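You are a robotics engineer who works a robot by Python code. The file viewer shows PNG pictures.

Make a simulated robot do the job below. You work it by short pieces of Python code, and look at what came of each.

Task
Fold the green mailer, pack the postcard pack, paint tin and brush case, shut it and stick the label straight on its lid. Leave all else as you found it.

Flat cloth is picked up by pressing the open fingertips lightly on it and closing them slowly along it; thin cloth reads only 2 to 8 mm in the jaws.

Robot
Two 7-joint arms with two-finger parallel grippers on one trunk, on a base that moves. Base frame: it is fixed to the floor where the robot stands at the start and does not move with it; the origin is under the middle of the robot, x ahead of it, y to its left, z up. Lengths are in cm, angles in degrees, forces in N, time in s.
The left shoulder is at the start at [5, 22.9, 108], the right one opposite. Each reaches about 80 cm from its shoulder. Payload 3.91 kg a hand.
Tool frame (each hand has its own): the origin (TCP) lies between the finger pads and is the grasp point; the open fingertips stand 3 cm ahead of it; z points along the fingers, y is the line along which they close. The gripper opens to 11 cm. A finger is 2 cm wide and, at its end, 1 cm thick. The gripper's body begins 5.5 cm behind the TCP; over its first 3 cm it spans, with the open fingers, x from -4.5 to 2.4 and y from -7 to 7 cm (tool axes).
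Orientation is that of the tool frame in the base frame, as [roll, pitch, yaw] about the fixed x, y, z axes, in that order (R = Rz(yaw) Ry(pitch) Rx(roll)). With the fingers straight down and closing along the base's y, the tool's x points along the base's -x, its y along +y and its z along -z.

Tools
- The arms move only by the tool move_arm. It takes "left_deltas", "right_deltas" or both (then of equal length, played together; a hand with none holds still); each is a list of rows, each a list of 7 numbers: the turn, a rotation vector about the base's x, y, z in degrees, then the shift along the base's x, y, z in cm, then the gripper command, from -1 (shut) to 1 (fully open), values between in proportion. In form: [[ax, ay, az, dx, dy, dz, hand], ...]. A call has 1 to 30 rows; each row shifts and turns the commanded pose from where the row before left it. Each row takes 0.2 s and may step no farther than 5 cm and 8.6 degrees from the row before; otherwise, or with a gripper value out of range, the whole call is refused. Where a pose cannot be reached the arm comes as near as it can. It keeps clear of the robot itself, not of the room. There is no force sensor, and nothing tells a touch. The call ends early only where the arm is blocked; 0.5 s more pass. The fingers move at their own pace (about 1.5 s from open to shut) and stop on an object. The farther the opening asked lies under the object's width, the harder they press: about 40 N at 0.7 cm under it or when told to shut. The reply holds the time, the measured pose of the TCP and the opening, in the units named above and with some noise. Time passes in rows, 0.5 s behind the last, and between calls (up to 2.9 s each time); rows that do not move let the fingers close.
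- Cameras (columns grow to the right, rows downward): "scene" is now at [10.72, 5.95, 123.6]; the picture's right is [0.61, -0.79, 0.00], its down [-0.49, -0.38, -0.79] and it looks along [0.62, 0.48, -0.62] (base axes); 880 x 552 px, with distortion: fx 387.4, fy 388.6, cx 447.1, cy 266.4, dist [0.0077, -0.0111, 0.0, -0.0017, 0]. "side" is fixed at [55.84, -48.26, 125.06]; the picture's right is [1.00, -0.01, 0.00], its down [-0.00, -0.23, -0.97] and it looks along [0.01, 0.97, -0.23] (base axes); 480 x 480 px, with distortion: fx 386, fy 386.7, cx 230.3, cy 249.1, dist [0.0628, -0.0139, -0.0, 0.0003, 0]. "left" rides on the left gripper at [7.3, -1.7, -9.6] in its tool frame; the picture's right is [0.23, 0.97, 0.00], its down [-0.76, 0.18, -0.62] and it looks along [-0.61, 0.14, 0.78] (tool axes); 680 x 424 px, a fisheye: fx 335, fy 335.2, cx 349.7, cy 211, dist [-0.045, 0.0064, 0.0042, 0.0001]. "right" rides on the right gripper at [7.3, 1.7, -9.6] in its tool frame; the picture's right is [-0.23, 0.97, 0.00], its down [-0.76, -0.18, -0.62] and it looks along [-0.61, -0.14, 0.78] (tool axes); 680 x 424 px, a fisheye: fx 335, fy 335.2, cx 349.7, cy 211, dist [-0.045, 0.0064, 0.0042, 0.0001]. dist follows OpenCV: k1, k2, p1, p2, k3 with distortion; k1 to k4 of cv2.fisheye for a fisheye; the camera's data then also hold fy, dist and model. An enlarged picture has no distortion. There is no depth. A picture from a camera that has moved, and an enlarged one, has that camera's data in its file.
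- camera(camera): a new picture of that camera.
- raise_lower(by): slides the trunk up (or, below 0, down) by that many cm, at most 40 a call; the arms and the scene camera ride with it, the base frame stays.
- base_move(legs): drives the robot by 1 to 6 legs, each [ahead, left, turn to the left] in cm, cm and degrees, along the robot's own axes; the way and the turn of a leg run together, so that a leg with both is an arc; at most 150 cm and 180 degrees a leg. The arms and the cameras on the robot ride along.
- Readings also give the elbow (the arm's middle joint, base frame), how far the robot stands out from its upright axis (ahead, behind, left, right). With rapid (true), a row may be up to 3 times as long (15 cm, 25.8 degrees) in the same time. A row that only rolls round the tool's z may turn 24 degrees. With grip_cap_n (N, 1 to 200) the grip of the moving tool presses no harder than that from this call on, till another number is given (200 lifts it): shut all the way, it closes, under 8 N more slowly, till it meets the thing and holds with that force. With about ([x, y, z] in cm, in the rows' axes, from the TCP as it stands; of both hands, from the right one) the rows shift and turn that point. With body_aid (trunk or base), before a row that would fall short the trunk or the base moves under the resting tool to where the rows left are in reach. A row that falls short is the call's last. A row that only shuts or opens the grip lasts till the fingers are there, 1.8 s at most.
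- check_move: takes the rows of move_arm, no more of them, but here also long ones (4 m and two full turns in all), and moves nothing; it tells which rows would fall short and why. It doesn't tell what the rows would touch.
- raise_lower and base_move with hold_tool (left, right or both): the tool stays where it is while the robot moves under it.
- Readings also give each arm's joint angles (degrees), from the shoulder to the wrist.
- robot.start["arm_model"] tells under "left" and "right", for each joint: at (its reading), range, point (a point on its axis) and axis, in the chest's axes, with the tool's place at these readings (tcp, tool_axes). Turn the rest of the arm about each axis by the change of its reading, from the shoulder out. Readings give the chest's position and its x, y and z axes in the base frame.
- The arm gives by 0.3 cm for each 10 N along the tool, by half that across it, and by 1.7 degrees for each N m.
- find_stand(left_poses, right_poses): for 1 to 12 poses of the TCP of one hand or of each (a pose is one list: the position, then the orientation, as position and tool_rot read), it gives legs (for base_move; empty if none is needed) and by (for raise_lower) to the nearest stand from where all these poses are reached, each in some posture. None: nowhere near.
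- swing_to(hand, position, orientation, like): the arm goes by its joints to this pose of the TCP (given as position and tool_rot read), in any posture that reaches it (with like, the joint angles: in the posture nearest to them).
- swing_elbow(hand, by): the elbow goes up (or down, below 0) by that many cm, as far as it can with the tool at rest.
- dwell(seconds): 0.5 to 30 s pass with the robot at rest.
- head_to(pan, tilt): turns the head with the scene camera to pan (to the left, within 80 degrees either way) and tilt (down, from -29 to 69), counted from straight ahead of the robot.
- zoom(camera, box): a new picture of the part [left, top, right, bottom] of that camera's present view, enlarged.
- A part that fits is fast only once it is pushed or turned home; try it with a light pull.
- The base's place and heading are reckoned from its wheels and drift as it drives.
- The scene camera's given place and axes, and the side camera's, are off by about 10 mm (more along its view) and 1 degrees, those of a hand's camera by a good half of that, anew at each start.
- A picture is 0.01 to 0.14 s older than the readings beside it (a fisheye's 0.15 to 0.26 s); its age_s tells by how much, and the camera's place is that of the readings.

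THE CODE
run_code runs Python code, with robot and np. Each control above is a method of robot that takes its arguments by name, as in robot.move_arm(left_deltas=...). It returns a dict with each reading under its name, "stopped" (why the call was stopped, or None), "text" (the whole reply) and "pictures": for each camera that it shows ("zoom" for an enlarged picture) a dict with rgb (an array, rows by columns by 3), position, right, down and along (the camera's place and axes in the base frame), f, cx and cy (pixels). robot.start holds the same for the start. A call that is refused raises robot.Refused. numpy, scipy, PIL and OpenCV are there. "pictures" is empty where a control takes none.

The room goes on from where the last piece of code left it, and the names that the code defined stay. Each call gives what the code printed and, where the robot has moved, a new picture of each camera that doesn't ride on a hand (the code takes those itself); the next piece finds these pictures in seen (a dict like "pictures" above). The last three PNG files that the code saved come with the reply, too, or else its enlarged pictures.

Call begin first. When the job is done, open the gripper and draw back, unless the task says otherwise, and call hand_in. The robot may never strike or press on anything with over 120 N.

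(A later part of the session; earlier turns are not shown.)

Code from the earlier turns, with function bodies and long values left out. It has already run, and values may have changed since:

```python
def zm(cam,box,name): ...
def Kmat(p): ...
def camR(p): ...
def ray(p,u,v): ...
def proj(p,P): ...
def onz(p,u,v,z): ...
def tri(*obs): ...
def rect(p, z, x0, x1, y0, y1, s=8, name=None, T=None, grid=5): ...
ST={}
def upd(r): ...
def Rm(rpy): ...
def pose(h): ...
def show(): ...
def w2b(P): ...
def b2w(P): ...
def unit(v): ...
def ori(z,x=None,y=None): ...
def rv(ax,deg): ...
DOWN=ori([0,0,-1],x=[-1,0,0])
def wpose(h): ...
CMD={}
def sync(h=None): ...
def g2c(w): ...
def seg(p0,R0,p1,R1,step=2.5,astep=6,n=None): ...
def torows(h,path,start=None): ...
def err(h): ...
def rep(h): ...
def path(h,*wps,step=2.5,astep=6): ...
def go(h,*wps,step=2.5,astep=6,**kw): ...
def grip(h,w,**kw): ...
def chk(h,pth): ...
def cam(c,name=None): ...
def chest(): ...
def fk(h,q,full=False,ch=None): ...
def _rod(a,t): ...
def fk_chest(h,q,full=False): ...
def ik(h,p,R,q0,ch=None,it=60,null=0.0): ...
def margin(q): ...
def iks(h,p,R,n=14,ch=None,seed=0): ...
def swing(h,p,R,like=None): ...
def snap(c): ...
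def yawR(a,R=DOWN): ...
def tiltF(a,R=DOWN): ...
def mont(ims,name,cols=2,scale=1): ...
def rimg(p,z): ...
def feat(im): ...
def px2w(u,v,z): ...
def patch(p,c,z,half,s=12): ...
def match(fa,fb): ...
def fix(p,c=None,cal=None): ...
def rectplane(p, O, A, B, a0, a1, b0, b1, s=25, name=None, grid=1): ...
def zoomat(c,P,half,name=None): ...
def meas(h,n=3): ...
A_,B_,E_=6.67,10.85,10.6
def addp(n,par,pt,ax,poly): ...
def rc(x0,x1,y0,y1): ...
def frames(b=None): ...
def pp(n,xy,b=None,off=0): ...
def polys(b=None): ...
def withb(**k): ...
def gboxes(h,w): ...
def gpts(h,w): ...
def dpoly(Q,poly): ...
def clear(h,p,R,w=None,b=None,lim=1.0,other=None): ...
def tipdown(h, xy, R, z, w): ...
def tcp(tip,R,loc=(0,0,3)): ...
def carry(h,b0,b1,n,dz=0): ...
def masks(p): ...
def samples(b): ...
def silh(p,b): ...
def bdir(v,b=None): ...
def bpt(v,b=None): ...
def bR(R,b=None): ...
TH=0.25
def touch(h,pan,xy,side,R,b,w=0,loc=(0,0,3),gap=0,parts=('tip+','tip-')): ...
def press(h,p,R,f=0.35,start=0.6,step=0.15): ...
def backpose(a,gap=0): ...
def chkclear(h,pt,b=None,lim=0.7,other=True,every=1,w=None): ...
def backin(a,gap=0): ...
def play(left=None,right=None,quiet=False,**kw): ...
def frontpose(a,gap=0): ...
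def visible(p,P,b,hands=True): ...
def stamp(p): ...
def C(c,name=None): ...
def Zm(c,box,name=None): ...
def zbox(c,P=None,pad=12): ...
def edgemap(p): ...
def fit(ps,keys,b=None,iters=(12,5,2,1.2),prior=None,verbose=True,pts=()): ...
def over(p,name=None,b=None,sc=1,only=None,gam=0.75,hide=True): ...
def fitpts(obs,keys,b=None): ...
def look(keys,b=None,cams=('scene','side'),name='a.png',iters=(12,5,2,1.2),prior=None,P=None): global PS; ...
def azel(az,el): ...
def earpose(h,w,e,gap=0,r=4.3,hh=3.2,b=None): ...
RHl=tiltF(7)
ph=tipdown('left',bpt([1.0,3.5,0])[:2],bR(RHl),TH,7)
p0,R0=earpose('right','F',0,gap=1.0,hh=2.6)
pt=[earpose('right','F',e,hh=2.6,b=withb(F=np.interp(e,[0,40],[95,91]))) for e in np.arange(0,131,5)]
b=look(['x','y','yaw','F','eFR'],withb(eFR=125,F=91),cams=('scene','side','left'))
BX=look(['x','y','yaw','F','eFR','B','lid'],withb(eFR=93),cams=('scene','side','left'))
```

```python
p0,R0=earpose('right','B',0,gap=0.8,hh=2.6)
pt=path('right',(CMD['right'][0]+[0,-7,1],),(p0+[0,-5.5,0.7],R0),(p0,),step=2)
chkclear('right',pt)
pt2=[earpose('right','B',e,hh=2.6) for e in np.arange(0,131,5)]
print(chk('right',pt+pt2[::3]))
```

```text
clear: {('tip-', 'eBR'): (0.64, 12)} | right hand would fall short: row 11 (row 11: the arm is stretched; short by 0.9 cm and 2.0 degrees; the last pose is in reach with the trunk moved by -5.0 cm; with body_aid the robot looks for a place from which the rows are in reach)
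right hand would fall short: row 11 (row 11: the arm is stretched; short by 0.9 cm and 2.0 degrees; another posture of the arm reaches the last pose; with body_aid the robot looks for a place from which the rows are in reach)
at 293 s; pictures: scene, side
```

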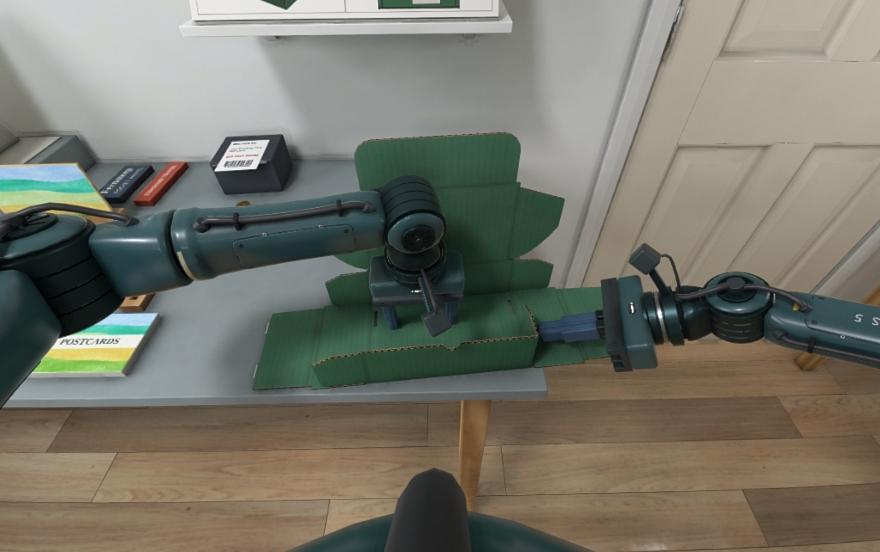

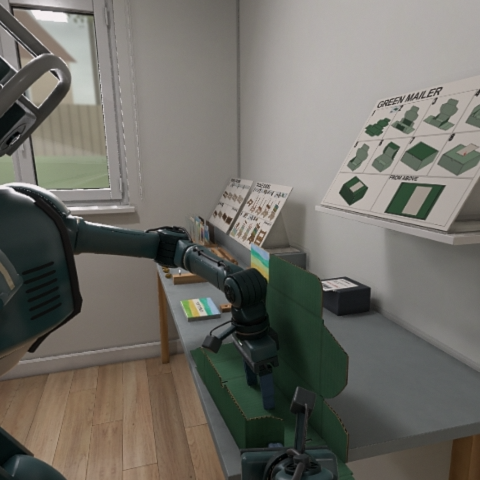

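```python
def earpose(h,w,e,gap=0,r=4.3,hh=2.6,b=None,az0=92):
    sg=-1 if h=='right' else 1; n='e'+w+('R' if sg<0 else 'L'); sx=-1 if w=='F' else 1
    b=dict(b or BX); b[n]=e
    az=np.interp(e,[0,60,135],[55,70,95] if w=='F' else [az0,87,72]); el=-28 if w=='F' else -24
    z=azel(az,el)*[1,-sg,1]; R=bR(ori(z,x=[0,0,1]))
    return touch(h,n,(sx*(A_+hh),sg*(E_+r)),-1,R,b,gap=gap),R
p0,R0=earpose('right','B',0,gap=0.8)
pt=path('right',(CMD['right'][0]+[0,-7,1],),(p0+[0,-4,0.7],R0),(p0,),step=2)
chkclear('right',pt)
pt2=[earpose('right','B',e) for e in np.arange(0,131,5)]
t=chk('right',pt+pt2[::3]); print(t)
if t.startswith('every'):
    play(right=pt); play(right=pt2)
    b=look(['x','y','yaw','F','B','eBR'],withb(eBR=129),cams=('scene','side','left'))
```

```text
clear: {('tip-', 'eBR'): (0.67, 11), ('fin-', 'eBR'): (0.57, 13)} | every row is in reach
every row is in reach
right p [  0.71 -32.56   3.95] err [-0.05  0.31 -0.02] rot err [-0.06 -0.34  0.12] w 0.02 q [67.6, 35.7, -86.6, 50.1, -28.7, 75.4, -105.1]
right p [ -6.47 -27.01   3.94] err [ 0.02 -0.01  0.04] rot err [-0.01 -0.04  0.16] w 0.02 q [63.9, 53.0, -91.1, 94.4, -31.3, 31.2, -89.9]
{'x': -9.72, 'y': -16.1, 'yaw': 3.69, 'F': 91.38, 'B': 93.88, 'eBR': 140.89} med 0.61 n 554
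at 302 s; pictures: scene, side, a.png
```

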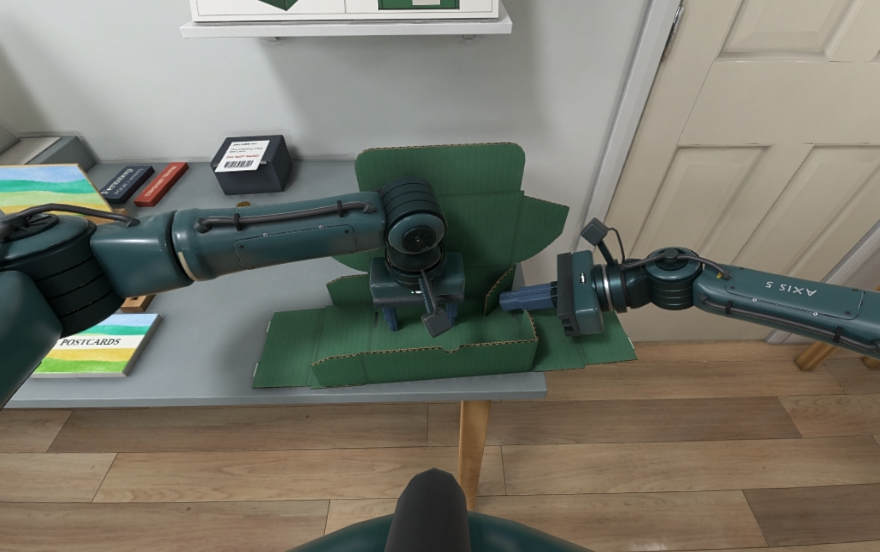

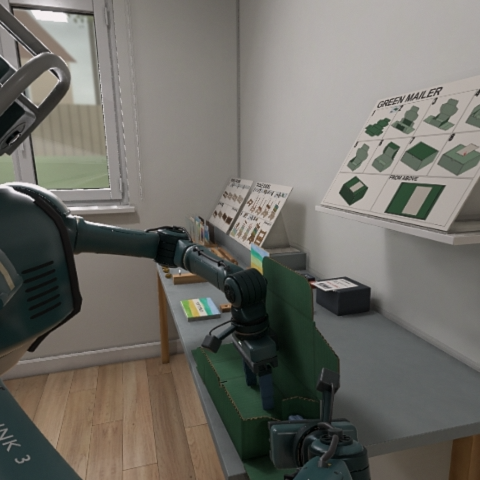

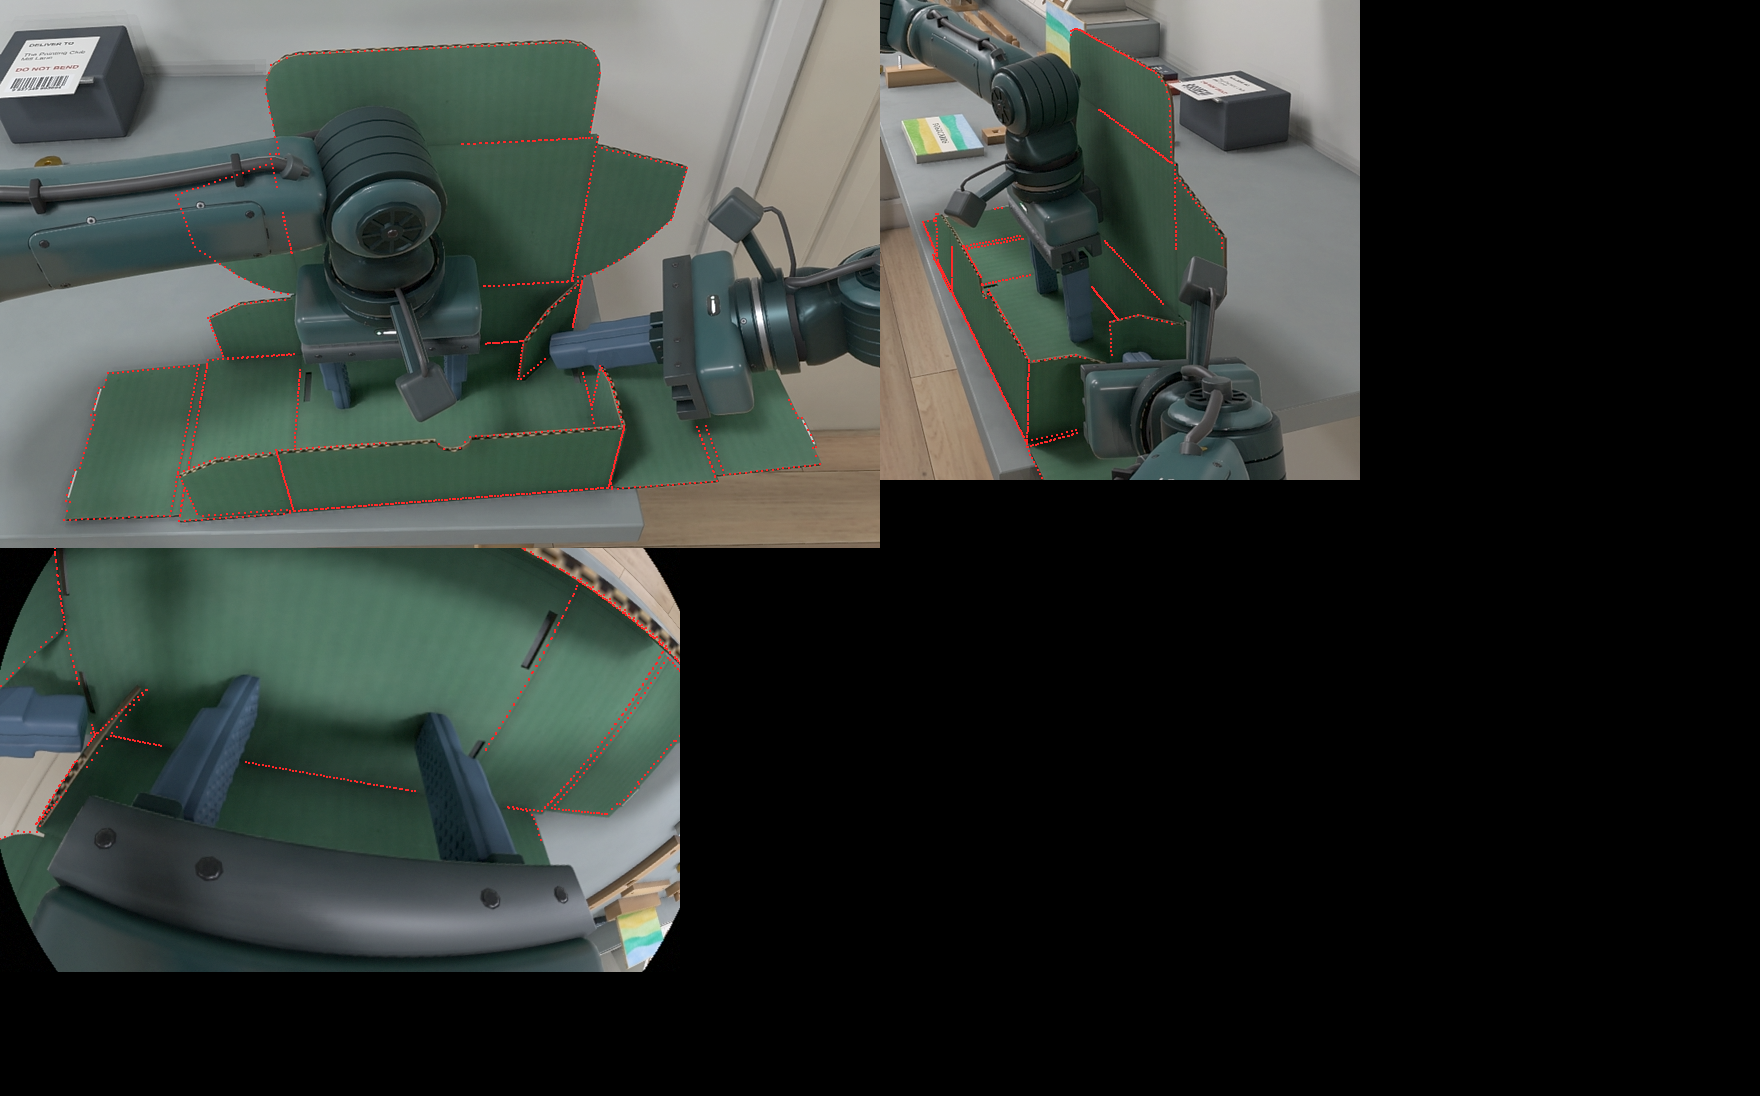

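```python
BX=b
pt=[earpose('right','B',e,b=withb(B=91)) for e in np.arange(125,70,-5)]
play(right=pt)
BX=look(['x','y','yaw','F','eFR','eBR','B','lid'],withb(eBR=98,B=92),cams=('scene','side','left'))
```

```text
right p [ -6.26 -31.     3.79] err [ 0.07  0.19 -0.09] rot err [-0.01 -0.2   0.05] w 0.02 q [64.4, 52.8, -89.8, 84.0, -27.7, 49.8, -98.7]
{'x': -9.72, 'y': -16.09, 'yaw': 3.71, 'F': 91.51, 'eFR': 90.6, 'eBR': 92.09, 'B': 92.63, 'lid': -0.06} med 0.58 n 569
at 305 s; pictures: scene, side, a.png
```

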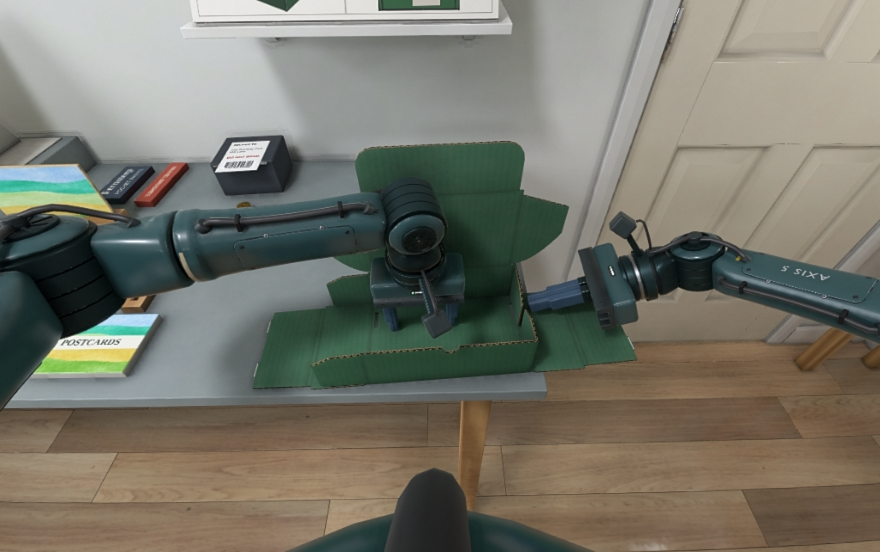

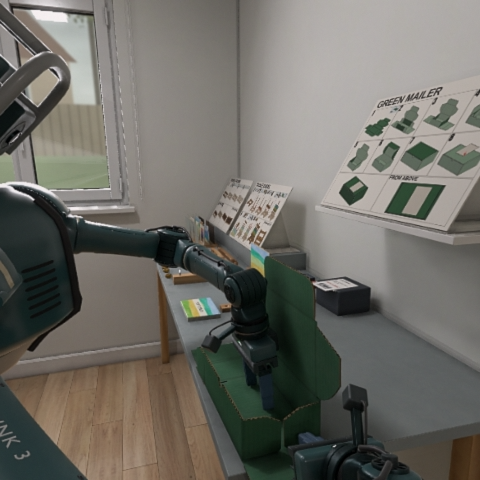

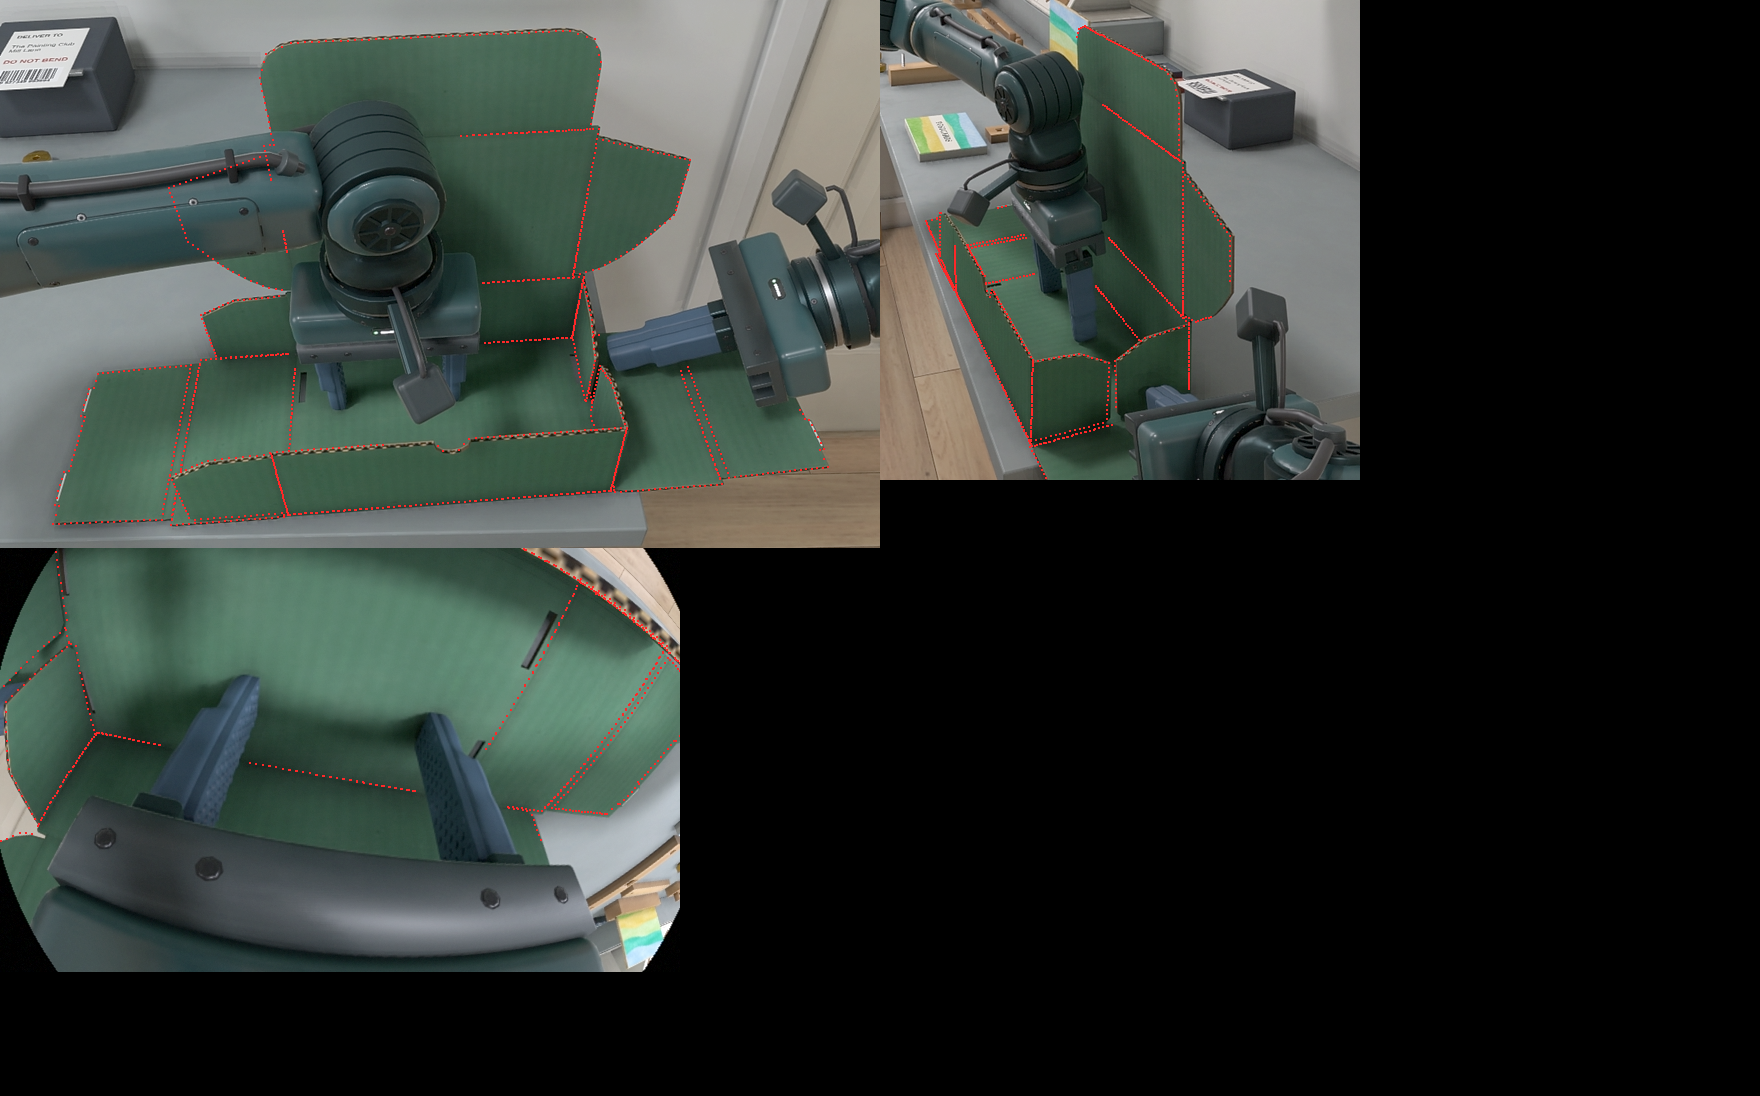

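```python
def lidpush(Bq,gap=0,lid=0):
    R=bR(ori(azel(50,-15),x=[0,0,1]))
    return touch('right','lid',(20,-8.0),1,R,withb(B=Bq,lid=lid),gap=gap),R
p0,R0=lidpush(92.6,gap=1.0)
pt=path('right',(CMD['right'][0]+[-3,-4,6],),(p0+[-1,-4,0],R0),(p0,),step=2)
chkclear('right',pt)
print(clear('right',*lidpush(85),0,withb(B=85),other=('left',)+CMD['left']+(7,)))
play(right=pt)
go('right',lidpush(86),step=0.4)
b=look(['x','y','yaw','B','lid'],withb(B=86),name=None)
go('right',lidpush(92.6,gap=0.5),step=0.6)
BX=look(['x','y','yaw','F','eFR','eBR','B','lid'],withb(B=88.5),cams=('scene','side','left'))
```

```text
clear: {} | every row is in reach
[('tip+', 'lid', 0.01), ('tip+', 'fR', 0.73), ('tip-', 'lid', 0.77)]
right p [ -6.99 -26.07  14.19] err [-0.03  0.08  0.07] rot err [-0.17 -0.07 -0.18] w 0.02 q [80.5, 61.3, -104.5, 120.1, -29.0, -7.9, -74.9]
right p [ -4.38 -25.81  14.34] err [-0.07  0.17  0.07] rot err [-0.16 -0.05 -0.09] w 0.02 q [80.4, 58.3, -102.5, 114.6, -28.6, -4.8, -73.8]
{'x': -9.74, 'y': -16.12, 'yaw': 3.79, 'B': 86.38, 'lid': -0.24} med 0.51 n 456
right p [ -6.55 -25.96  14.31] err [-0.1   0.16  0.16] rot err [-0.28 -0.05 -0.08] w 0.02 q [80.4, 60.8, -104.1, 119.1, -29.0, -7.4, -74.6]
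{'x': -9.71, 'y': -16.1, 'yaw': 3.73, 'F': 91.43, 'eFR': 92.69, 'eBR': 92.67, 'B': 88.5, 'lid': -0.21} med 0.81 n 491
at 310 s; pictures: scene, side, a.png
```

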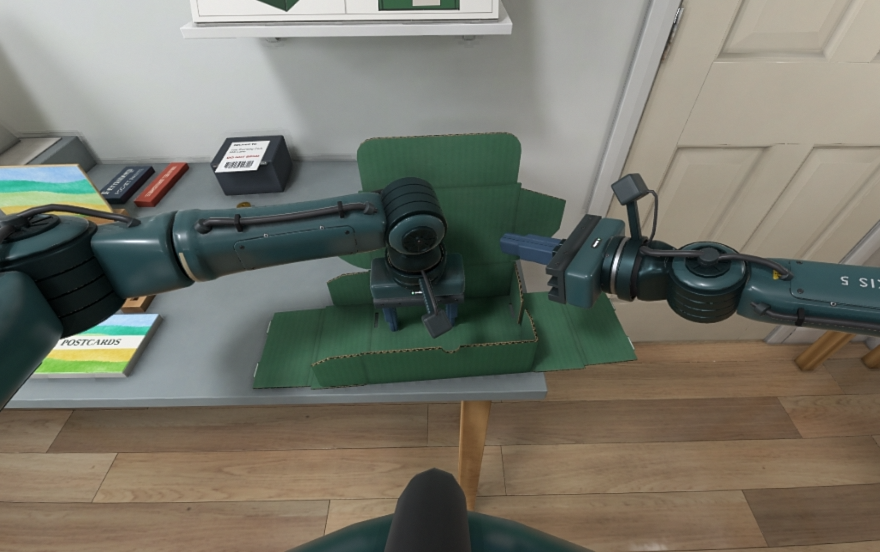

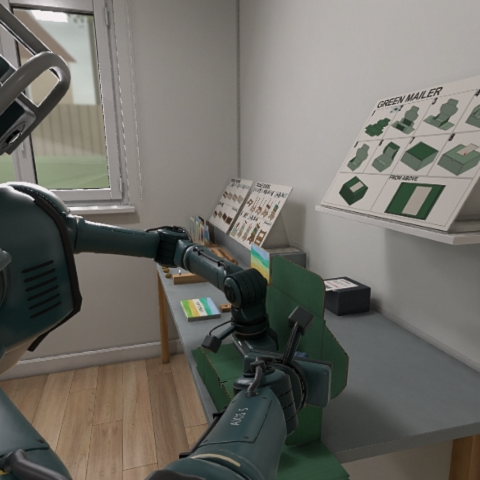

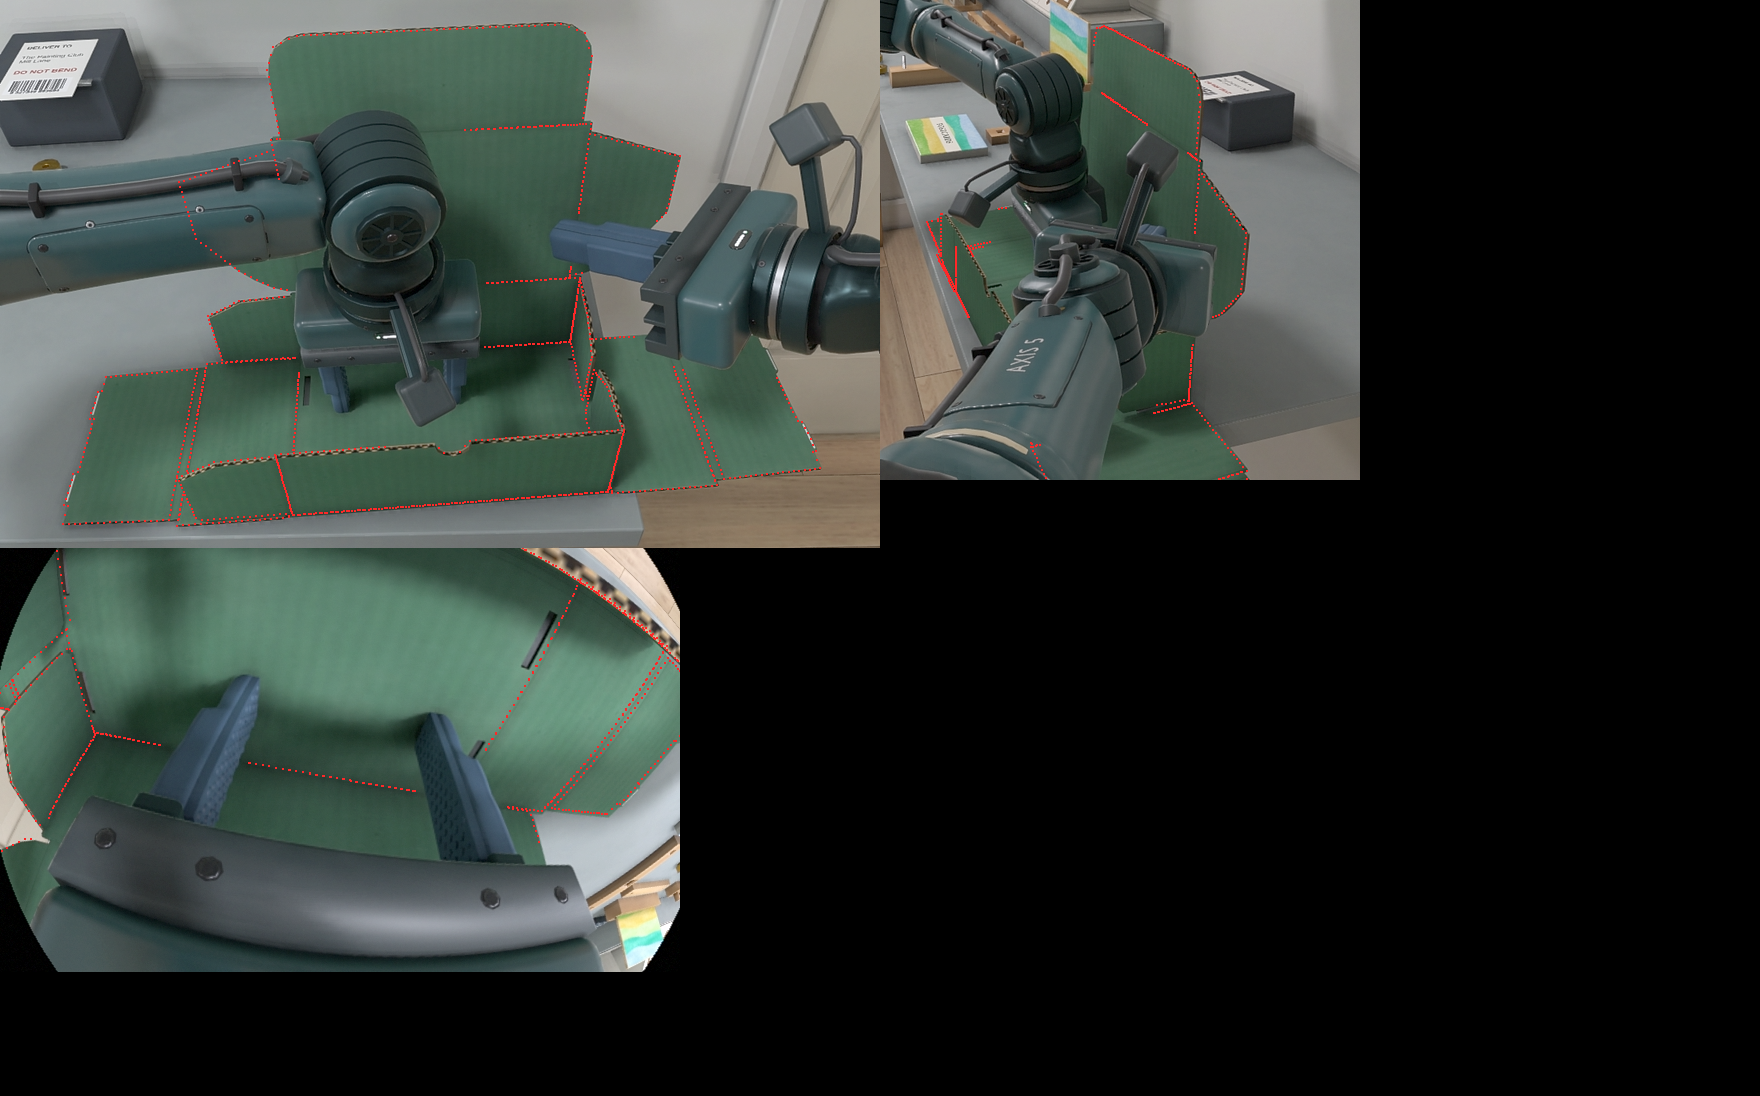

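```python
BX.update(eFR=90.5,F=91.2,lid=0)
def rollpose(h,s_,phi,gap=0,r=4.8,x0=0.0,b=None,ogap=0.03,wfix=None):
    sg=-1 if h=='right' else 1; S='R' if sg<0 else 'L'; b=dict(b or BX)
    k=np.interp(phi,[0,120,180],[0.6,0.6,0.5]); b.update({'s'+S:s_,'p'+S:phi*k,'i'+S:phi*(1-k)})
    el=np.interp(s_+phi,[0,45,90,135,160,180,240,270],[12,0,-22,-55,-71,-78,-87,-90])
    z=np.array([0,-sg*np.cos(np.radians(el)),np.sin(np.radians(el))]); R=bR(ori(z,x=[-1,0,0]),b)
    fs=1 if (R.apply([0,1,0])@bdir([0,-sg,1],b))>0 else -1   # inner finger sign
    fi,fo=('+','-') if fs>0 else ('-','+')
    def at(w):
        loc=(0,fs*(w/2+np.interp(s_+phi,[150,200],[0.5,0.0])),3)
        return touch(h,'i'+S,(x0,sg*(18.75+r)),-1,R,b,w=w,loc=loc,gap=gap,parts=('tip'+fi,))
    w=6.0
    if wfix is not None: w=wfix
    elif phi>=65:
        for _ in range(4):
            p=at(w); q=p+R.apply([0,-fs*w/2,3]); d=sg*((q-bpt([0,0,0],b))@bdir([0,1,0],b))-(B_+TH/2+ogap)
            w=round(w-d/abs(np.sin(np.radians(el))),2)
    return at(w),R,w,b
ph=tipdown('left',bpt([1.0,5,0])[:2],bR(tiltF(7)),TH,6); OH=('left',ph,bR(tiltF(7)),6)
for s_,phi in[(0,0),(20,5),(45,8),(70,10),(90,10),(90,30),(90,50),(90,65),(90,80),(90,100),(90,120),(90,140),(90,160),(90,170),(90,180)]:
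    p,R,w,b=rollpose('right',s_,phi)
    print(s_,phi,p,w,clear('right',p,R,w,b,lim=0.6,other=OH),clear('left',ph,OH[2],6,b)[4:])
for o in iks('right',*rollpose('right',0,0)[:2])[:5]: print('  ',round(o[0]),o[1].round(),o[2].round())
```

```text
0 0 [ -8.04 -41.8   -4.54] 6.0 [('tip+', 'iR', 0.0)] []
20 5 [ -8.05 -41.55   0.62] 6.0 [('tip+', 'iR', -0.0)] []
45 8 [ -8.22 -38.93   6.02] 6.0 [('tip+', 'iR', 0.0)] []
70 10 [ -8.5  -34.63   9.77] 6.0 [('tip+', 'iR', 0.0)] []
90 10 [ -8.76 -30.63  11.22] 6.0 [('tip+', 'iR', 0.0)] []
90 30 [ -8.86 -29.12  11.84] 6.0 [('tip+', 'iR', -0.0)] []
90 50 [ -8.96 -27.6   11.88] 6.0 [('tip+', 'iR', -0.0)] []
90 65 [ -9.06 -26.    11.75] 4.79 [('tip+', 'iR', 0.0), ('tip-', 'sR', 0.58), ('tip-', 'pR', 0.43), ('tip-', 'iR', 0.47)] []
90 80 [ -9.11 -25.36  10.91] 5.24 [('tip+', 'iR', 0.0), ('tip-', 'sR', 0.03), ('tip-', 'pR', 0.04)] []
90 100 [ -9.13 -24.95   9.46] 5.47 [('tip+', 'iR', 0.0), ('tip-', 'eFR', 0.39), ('tip-', 'eBR', 0.56), ('tip-', 'sR', 0.03), ('tip-', 'pR', 0.29)] []
90 120 [ -9.13 -24.98   7.93] 5.04 [('tip+', 'iR', -0.0), ('tip-', 'eFR', 0.33), ('tip-', 'eBR', 0.55), ('tip-', 'sR', 0.03), ('tip-', 'pR', 0.39), ('fin-', 'sR', 0.47), ('fin-', 'pR', 0.47)] []
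90 140 [ -9.11 -25.33   6.73] 3.99 [('tip+', 'iR', -0.0), ('tip-', 'eFR', 0.33), ('tip-', 'eBR', 0.55), ('tip-', 'sR', 0.03), ('fin-', 'sR', 0.27), ('fin-', 'pR', 0.39)] []
90 160 [ -9.07 -25.91   5.91] 2.56 [('tip+', 'iR', -0.0), ('tip-', 'eFR', 0.33), ('tip-', 'eBR', 0.54), ('tip-', 'sR', 0.03), ('fin-', 'eFR', 0.43), ('fin-', 'sR', 0.13), ('fin-', 'pR', 0.18)] []
90 170 [ -9.05 -26.25   5.68] 1.76 [('tip+', 'iR', -0.0), ('fin+', 'iR', 0.47), ('tip-', 'eFR', 0.33), ('tip-', 'eBR', 0.55), ('tip-', 'sR', 0.03), ('fin-', 'eFR', 0.38), ('fin-', 'sR', 0.08), ('fin-', 'pR', 0.19)] []
90 180 [ -9.02 -26.62   5.57] 0.93 [('tip+', 'eFR', 0.35), ('tip+', 'eBR', 0.11), ('tip+', 'iR', 0.0), ('fin+', 'eFR', 0.35), ('fin+', 'eBR', 0.11), ('fin+', 'pR', 0.11), ('fin+', 'iR', 0.0), ('tip-', 'eFR', 0.33), ('tip-', 'eBR', 0.55), ('tip-', 'sR', 0.03), ('fin-', 'eFR', 0.33), ('fin-', 'eBR', 0.55), ('fin-', 'sR', 0.03), ('fin-', 'pR', 0.13)] []
at 310 s; pictures: none, as the robot has not moved
```

```python
def rollpose(h,s_,phi,gap=0,r=4.8,x0=0.0,b=None,ogap=0.03,wfix=None,yaw0=30):
    sg=-1 if h=='right' else 1; S='R' if sg<0 else 'L'; b=dict(b or BX)
    k=np.interp(phi,[0,120,180],[0.6,0.6,0.5]); b.update({'s'+S:s_,'p'+S:phi*k,'i'+S:phi*(1-k)})
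    el=np.interp(s_+phi,[0,45,90,135,160,180,240,270],[10,-3,-25,-55,-71,-78,-87,-90])
    z=np.array([0,-sg*np.cos(np.radians(el)),np.sin(np.radians(el))]); Rl=ori(z,x=[-1,0,0])
    Rl=rv([0,0,1],sg*np.interp(s_+phi,[0,45,110],[yaw0,yaw0,0])+1e-9)*Rl; R=bR(Rl,b)
    fs=1 if (R.apply([0,1,0])@bdir([0,-sg,1],b))>0 else -1
    fi,fo=('+','-') if fs>0 else ('-','+')
    def at(w):
        loc=(0,fs*(w/2+np.interp(s_+phi,[150,200],[0.5,0.0])),3)
        return touch(h,'i'+S,(x0,sg*(18.75+r)),-1,R,b,w=w,loc=loc,gap=gap,parts=('tip'+fi,))
    w=6.0
    if wfix is not None: w=wfix
    elif phi>=78:
        for _ in range(4):
            p=at(w); q=p+R.apply([0,-fs*w/2,3]); d=sg*((q-bpt([0,0,0],b))@bdir([0,1,0],b))-(B_+TH/2+ogap)
            w=round(w-d/abs(np.sin(np.radians(el))),2)
    return at(w),R,w,b
p0,R0,_,_=rollpose('right',0,0,gap=0.8,r=4.3)
for o in iks('right',p0,R0)[:5]: print('  ',round(o[0]),o[1].round(),o[2].round())
go('left',(CMD['left'][0]+[0,0,1.3],),(ph+[0,0,1],OH[2],6),step=1.2)
press('left',ph,OH[2],f=0.55)
BX=look(['x','y','yaw','F','B'],name=None)
p0,R0,_,_=rollpose('right',0,0,gap=0.8,r=4.3); zt=R0.apply([0,0,1])
pt=path('right',([-14,-42,13],bR(ori(azel(60,-15),x=[-1,0.5,1])),6),(p0-8*zt+[0,0,6],R0),(p0-8*zt,),(p0,),step=3,astep=8)
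chkclear('right',pt); print(len(pt))
```

```text
42 [ 35.  49. -83.  59.  22.  73. 122.] [-37. -61.  14.]
   27 [  8.  16.  14.  60. 115. -88. -19.] [-43. -47.   3.]
   26 [  50.   48. -111.   59. -138.  -78.  -66.] [-33. -61.  17.]
left p [ -8.36 -11.07   4.34] err [ 0.05 -0.07 -0.01] rot err [ 0.01 -0.1  -0.33] w 6.03 q [75.9, 22.6, -87.9, 96.9, 69.7, -86.8, 78.3]
pressed at -0.6 give 0.67
left p [ -8.37 -11.1    3.42] err [ 0.04 -0.1   0.67] rot err [ 0.02 -0.3  -0.23] w 6.03 q [74.8, 22.4, -88.4, 96.3, 68.6, -85.9, 78.2]
{'x': -9.75, 'y': -16.11, 'yaw': 3.8, 'F': 90.73, 'B': 88.3} med 0.55 n 411
clear: {('tip+', 'fR'): (0.52, 0), ('tip-', 'iR'): (0.39, 10)} | right hand would fall short: row 13, 14, 15 (row 13: joint 7 at its end (1 is at the shoulder); short by 2.2 cm and 7.0 degrees; another posture of the arm reaches the last pose; with body_aid the robot looks for a place from which the rows are in reach)
18
at 316 s; pictures: scene, side, 388_zoom.png, 390_zoom.png
```

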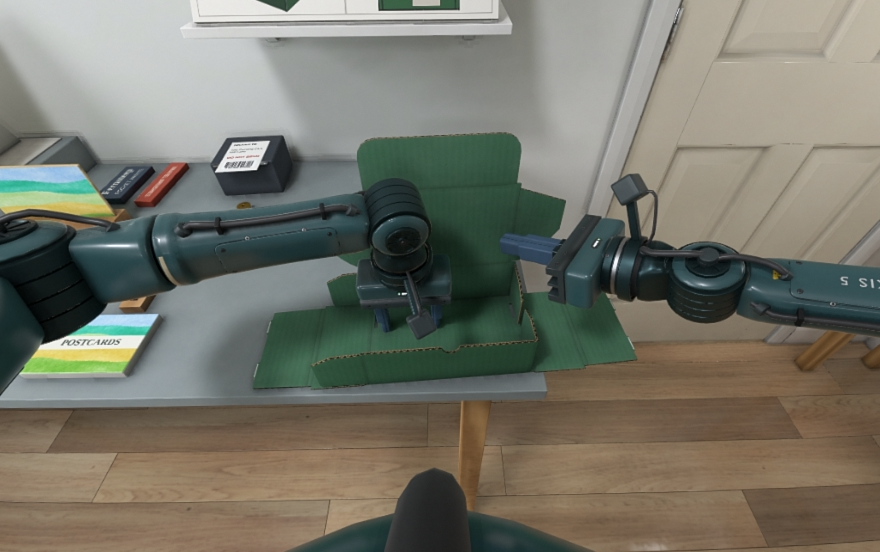

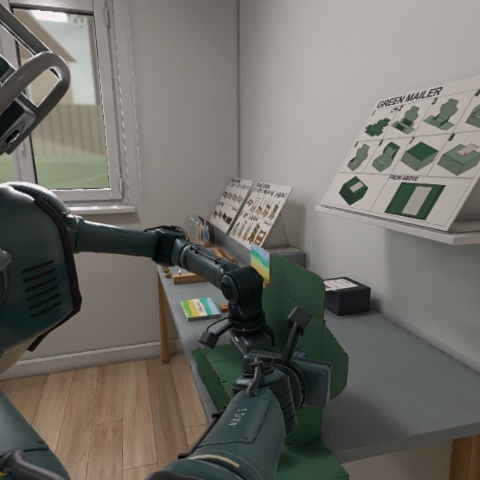

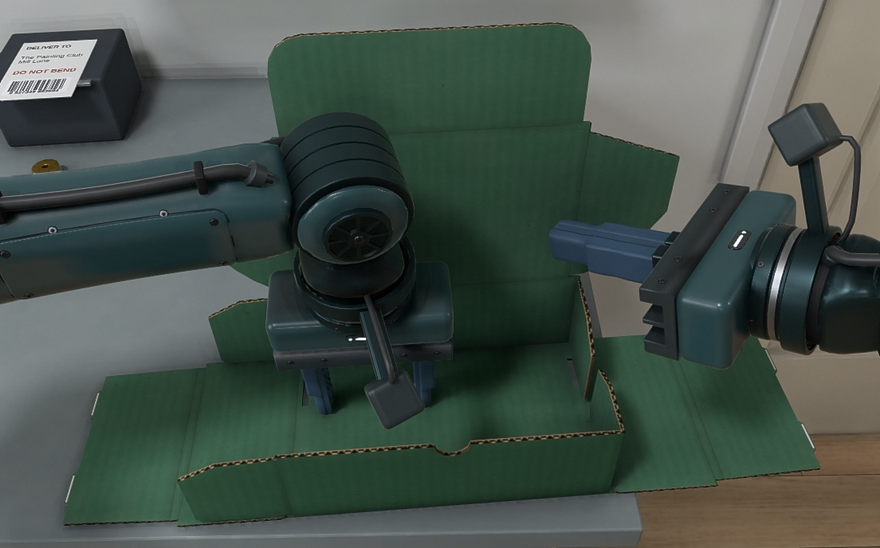

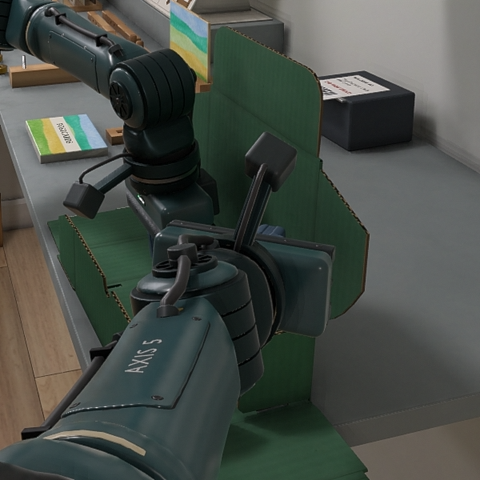

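```python
go('right',(CMD['right'][0]+[-4,-5,0],),([-15,-50,12],),step=3)
swing('right',p0-10*zt+[0,0,6],R0,like=[8,30,0,70,115,-80,-19])
seq=[(0,0),(10,2),(20,5),(32,7),(45,8),(58,9),(70,10),(80,10),(90,10),(90,20),(90,30),(90,40),(90,50),(90,60),(90,70),(90,80),(90,100),(90,120),(90,140),(90,160),(90,180)]
pt=path('right',(p0-10*zt,R0,6),(p0,),step=3)
chkclear('right',pt)
print(chk('right',pt+[rollpose('right',*e)[:3] for e in seq]))
```

```text
right p [-15.   -49.85  12.17] err [-0.    0.15  0.17] rot err [-0.33  0.05  0.02] w 0.02 q [22.2, 99.3, -57.9, 111.3, 17.4, 39.2, -129.3]
Traceback (most recent call last):
  File "code61", line 3, in <module>
    swing('right',p0-10*zt+[0,0,6],R0,like=[8,30,0,70,115,-80,-19])
    ~~~~~^^^^^^^^^^^^^^^^^^^^^^^^^^^^^^^^^^^^^^^^^^^^^^^^^^^^^^^^^^
  File "code14", line 42, in swing
    r=upd(robot.swing_to(**a)); LOG.append(r['text']); CMD[h]=(np.array(p,float),R)
          ~~~~~~~~~~~~~~^^^^^
Refused: it found no way there; nothing moved
at 318 s; pictures: scene, side
```

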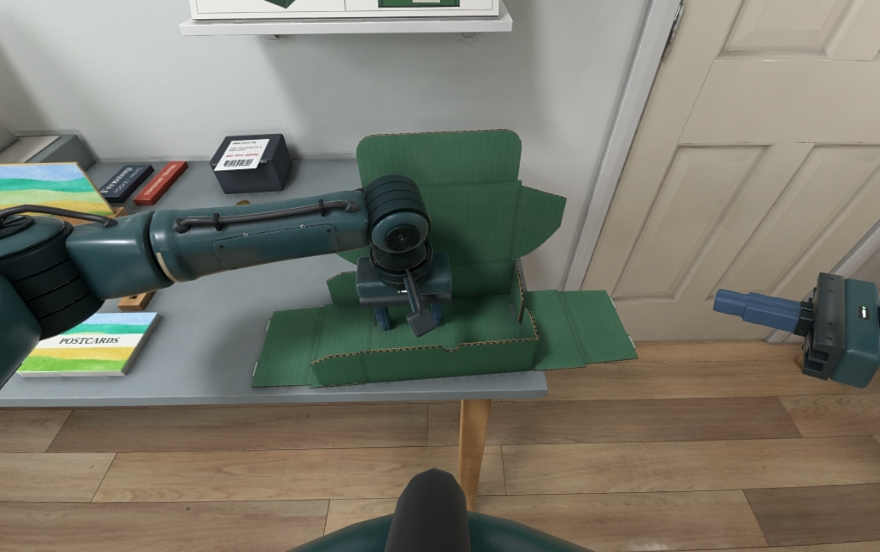

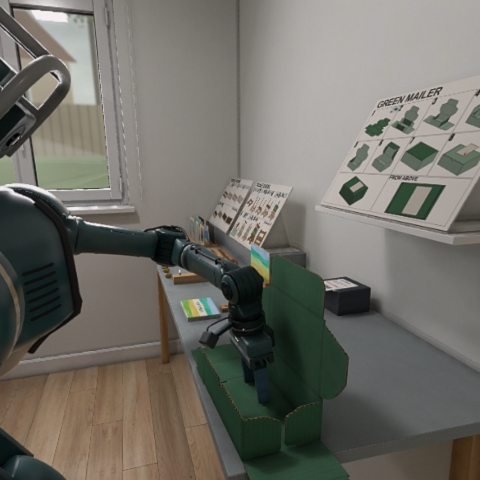

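```python
def jpath(h,q0,q1,n=12):
    return np.array([fk(h,np.array(q0)+(np.array(q1)-np.array(q0))*t)[0] for t in np.linspace(0,1,n)])
tgt=np.array([-15,-52,14.])
q,e=ik('right',tgt,DOWN,[50,65,-60,105,80,-95,40]); print(q,e); print(jpath('right',ST['right_joint angles'],q,6))
swing('right',tgt,DOWN,like=q)
pt=path('right',(p0-10*zt+[0,-1,3],R0,6),(p0-10*zt,),(p0,),step=3,astep=8)
chkclear('right',pt); print(len(pt))
```

```text
[  60.02   72.41  -51.89  112.89   85.48 -101.88   36.47] 0.00013858716491170413
[[-15.42 -50.09  12.08]
 [ -7.56 -53.74  12.61]
 [ -4.22 -56.66  11.98]
 [ -4.95 -56.83  10.82]
 [ -8.94 -54.52  10.99]
 [-15.   -52.    14.  ]]
right p [-14.97 -52.06  14.04] err [ 0.03 -0.06  0.04] rot err [ 0.   0.1 -0.4] w 0.02 q [60.0, 73.5, -52.4, 113.2, 85.9, -101.3, 36.6]
clear: {} | every row is in reach
19
at 322 s; pictures: scene, side
```

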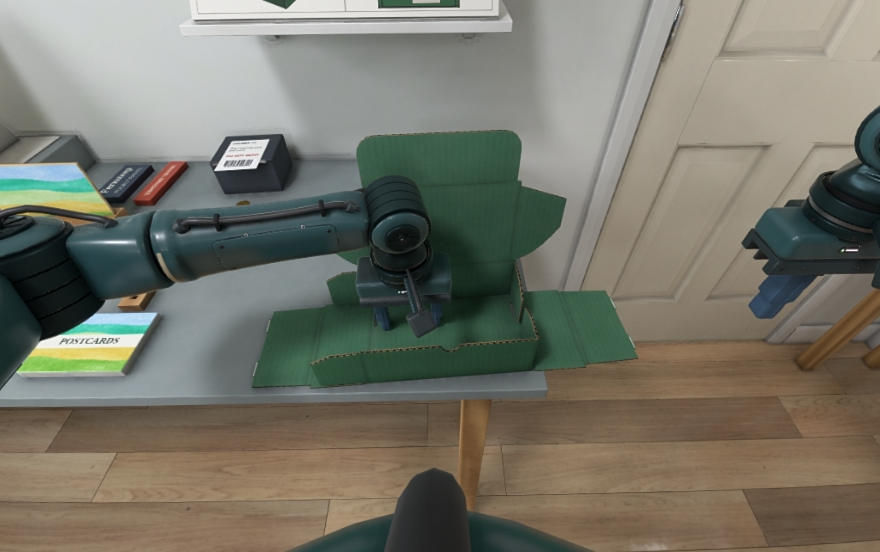

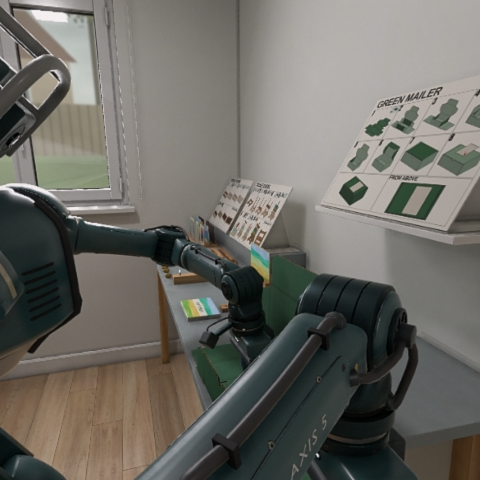

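```python
play(right=pt)
seq=[(0,0),(10,2),(20,5),(32,7),(45,8),(58,9),(70,10),(80,10),(90,10),(90,20),(90,30),(90,40),(90,50),(90,60),(90,70),(90,80),(90,100),(90,120),(90,140),(90,160),(90,180)]
print(chk('right',[rollpose('right',*e)[:3] for e in seq]))
```

```text
right p [ -9.23 -41.32  -5.34] err [ 0.03 -0.1  -0.08] rot err [ 0.05 -0.13  0.  ] w 5.98 q [6.9, 29.1, -9.0, 60.4, 139.2, -77.5, -26.5]
every row is in reach
at 326 s; pictures: scene, side
```

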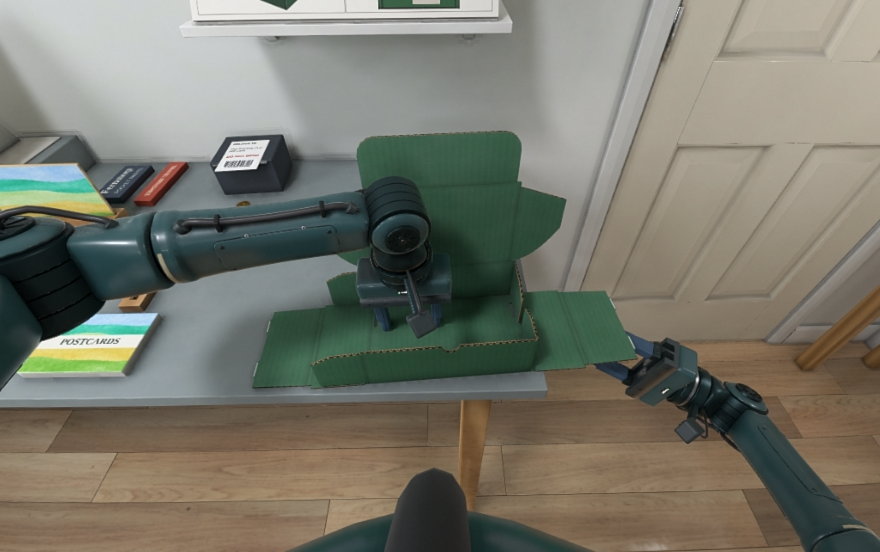

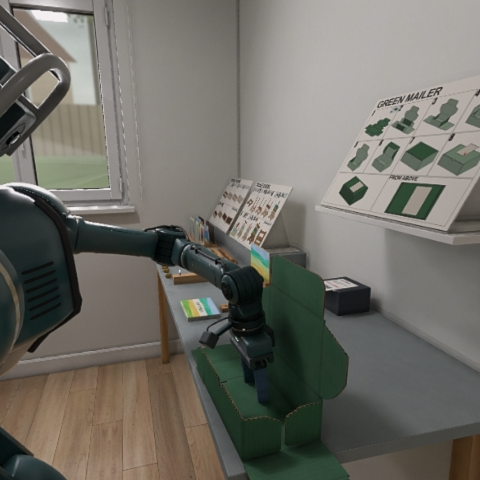

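```python
play(right=[rollpose('right',s_,min(8,s_/4),r=4.3)[:3] for s_ in np.arange(0,70.1,3.5)])
b=look(['x','y','yaw','B','F','sR','pR','iR'],withb(sR=70,pR=4,iR=3),cams=('scene','side','left','right'),prior={'pR':8,'iR':8})
```

```text
right p [ -9.71 -35.03   9.41] err [-0.19 -0.03  0.09] rot err [-0.05  0.11 -0.03] w 5.97 q [18.6, 52.0, -23.0, 100.7, 118.7, -61.2, 19.0]
{'x': -9.74, 'y': -16.11, 'yaw': 3.69, 'B': 88.36, 'F': 91.34, 'sR': 68.19, 'pR': 11.85, 'iR': 1.83} med 0.68 n 668
at 331 s; pictures: scene, side, a.png
```

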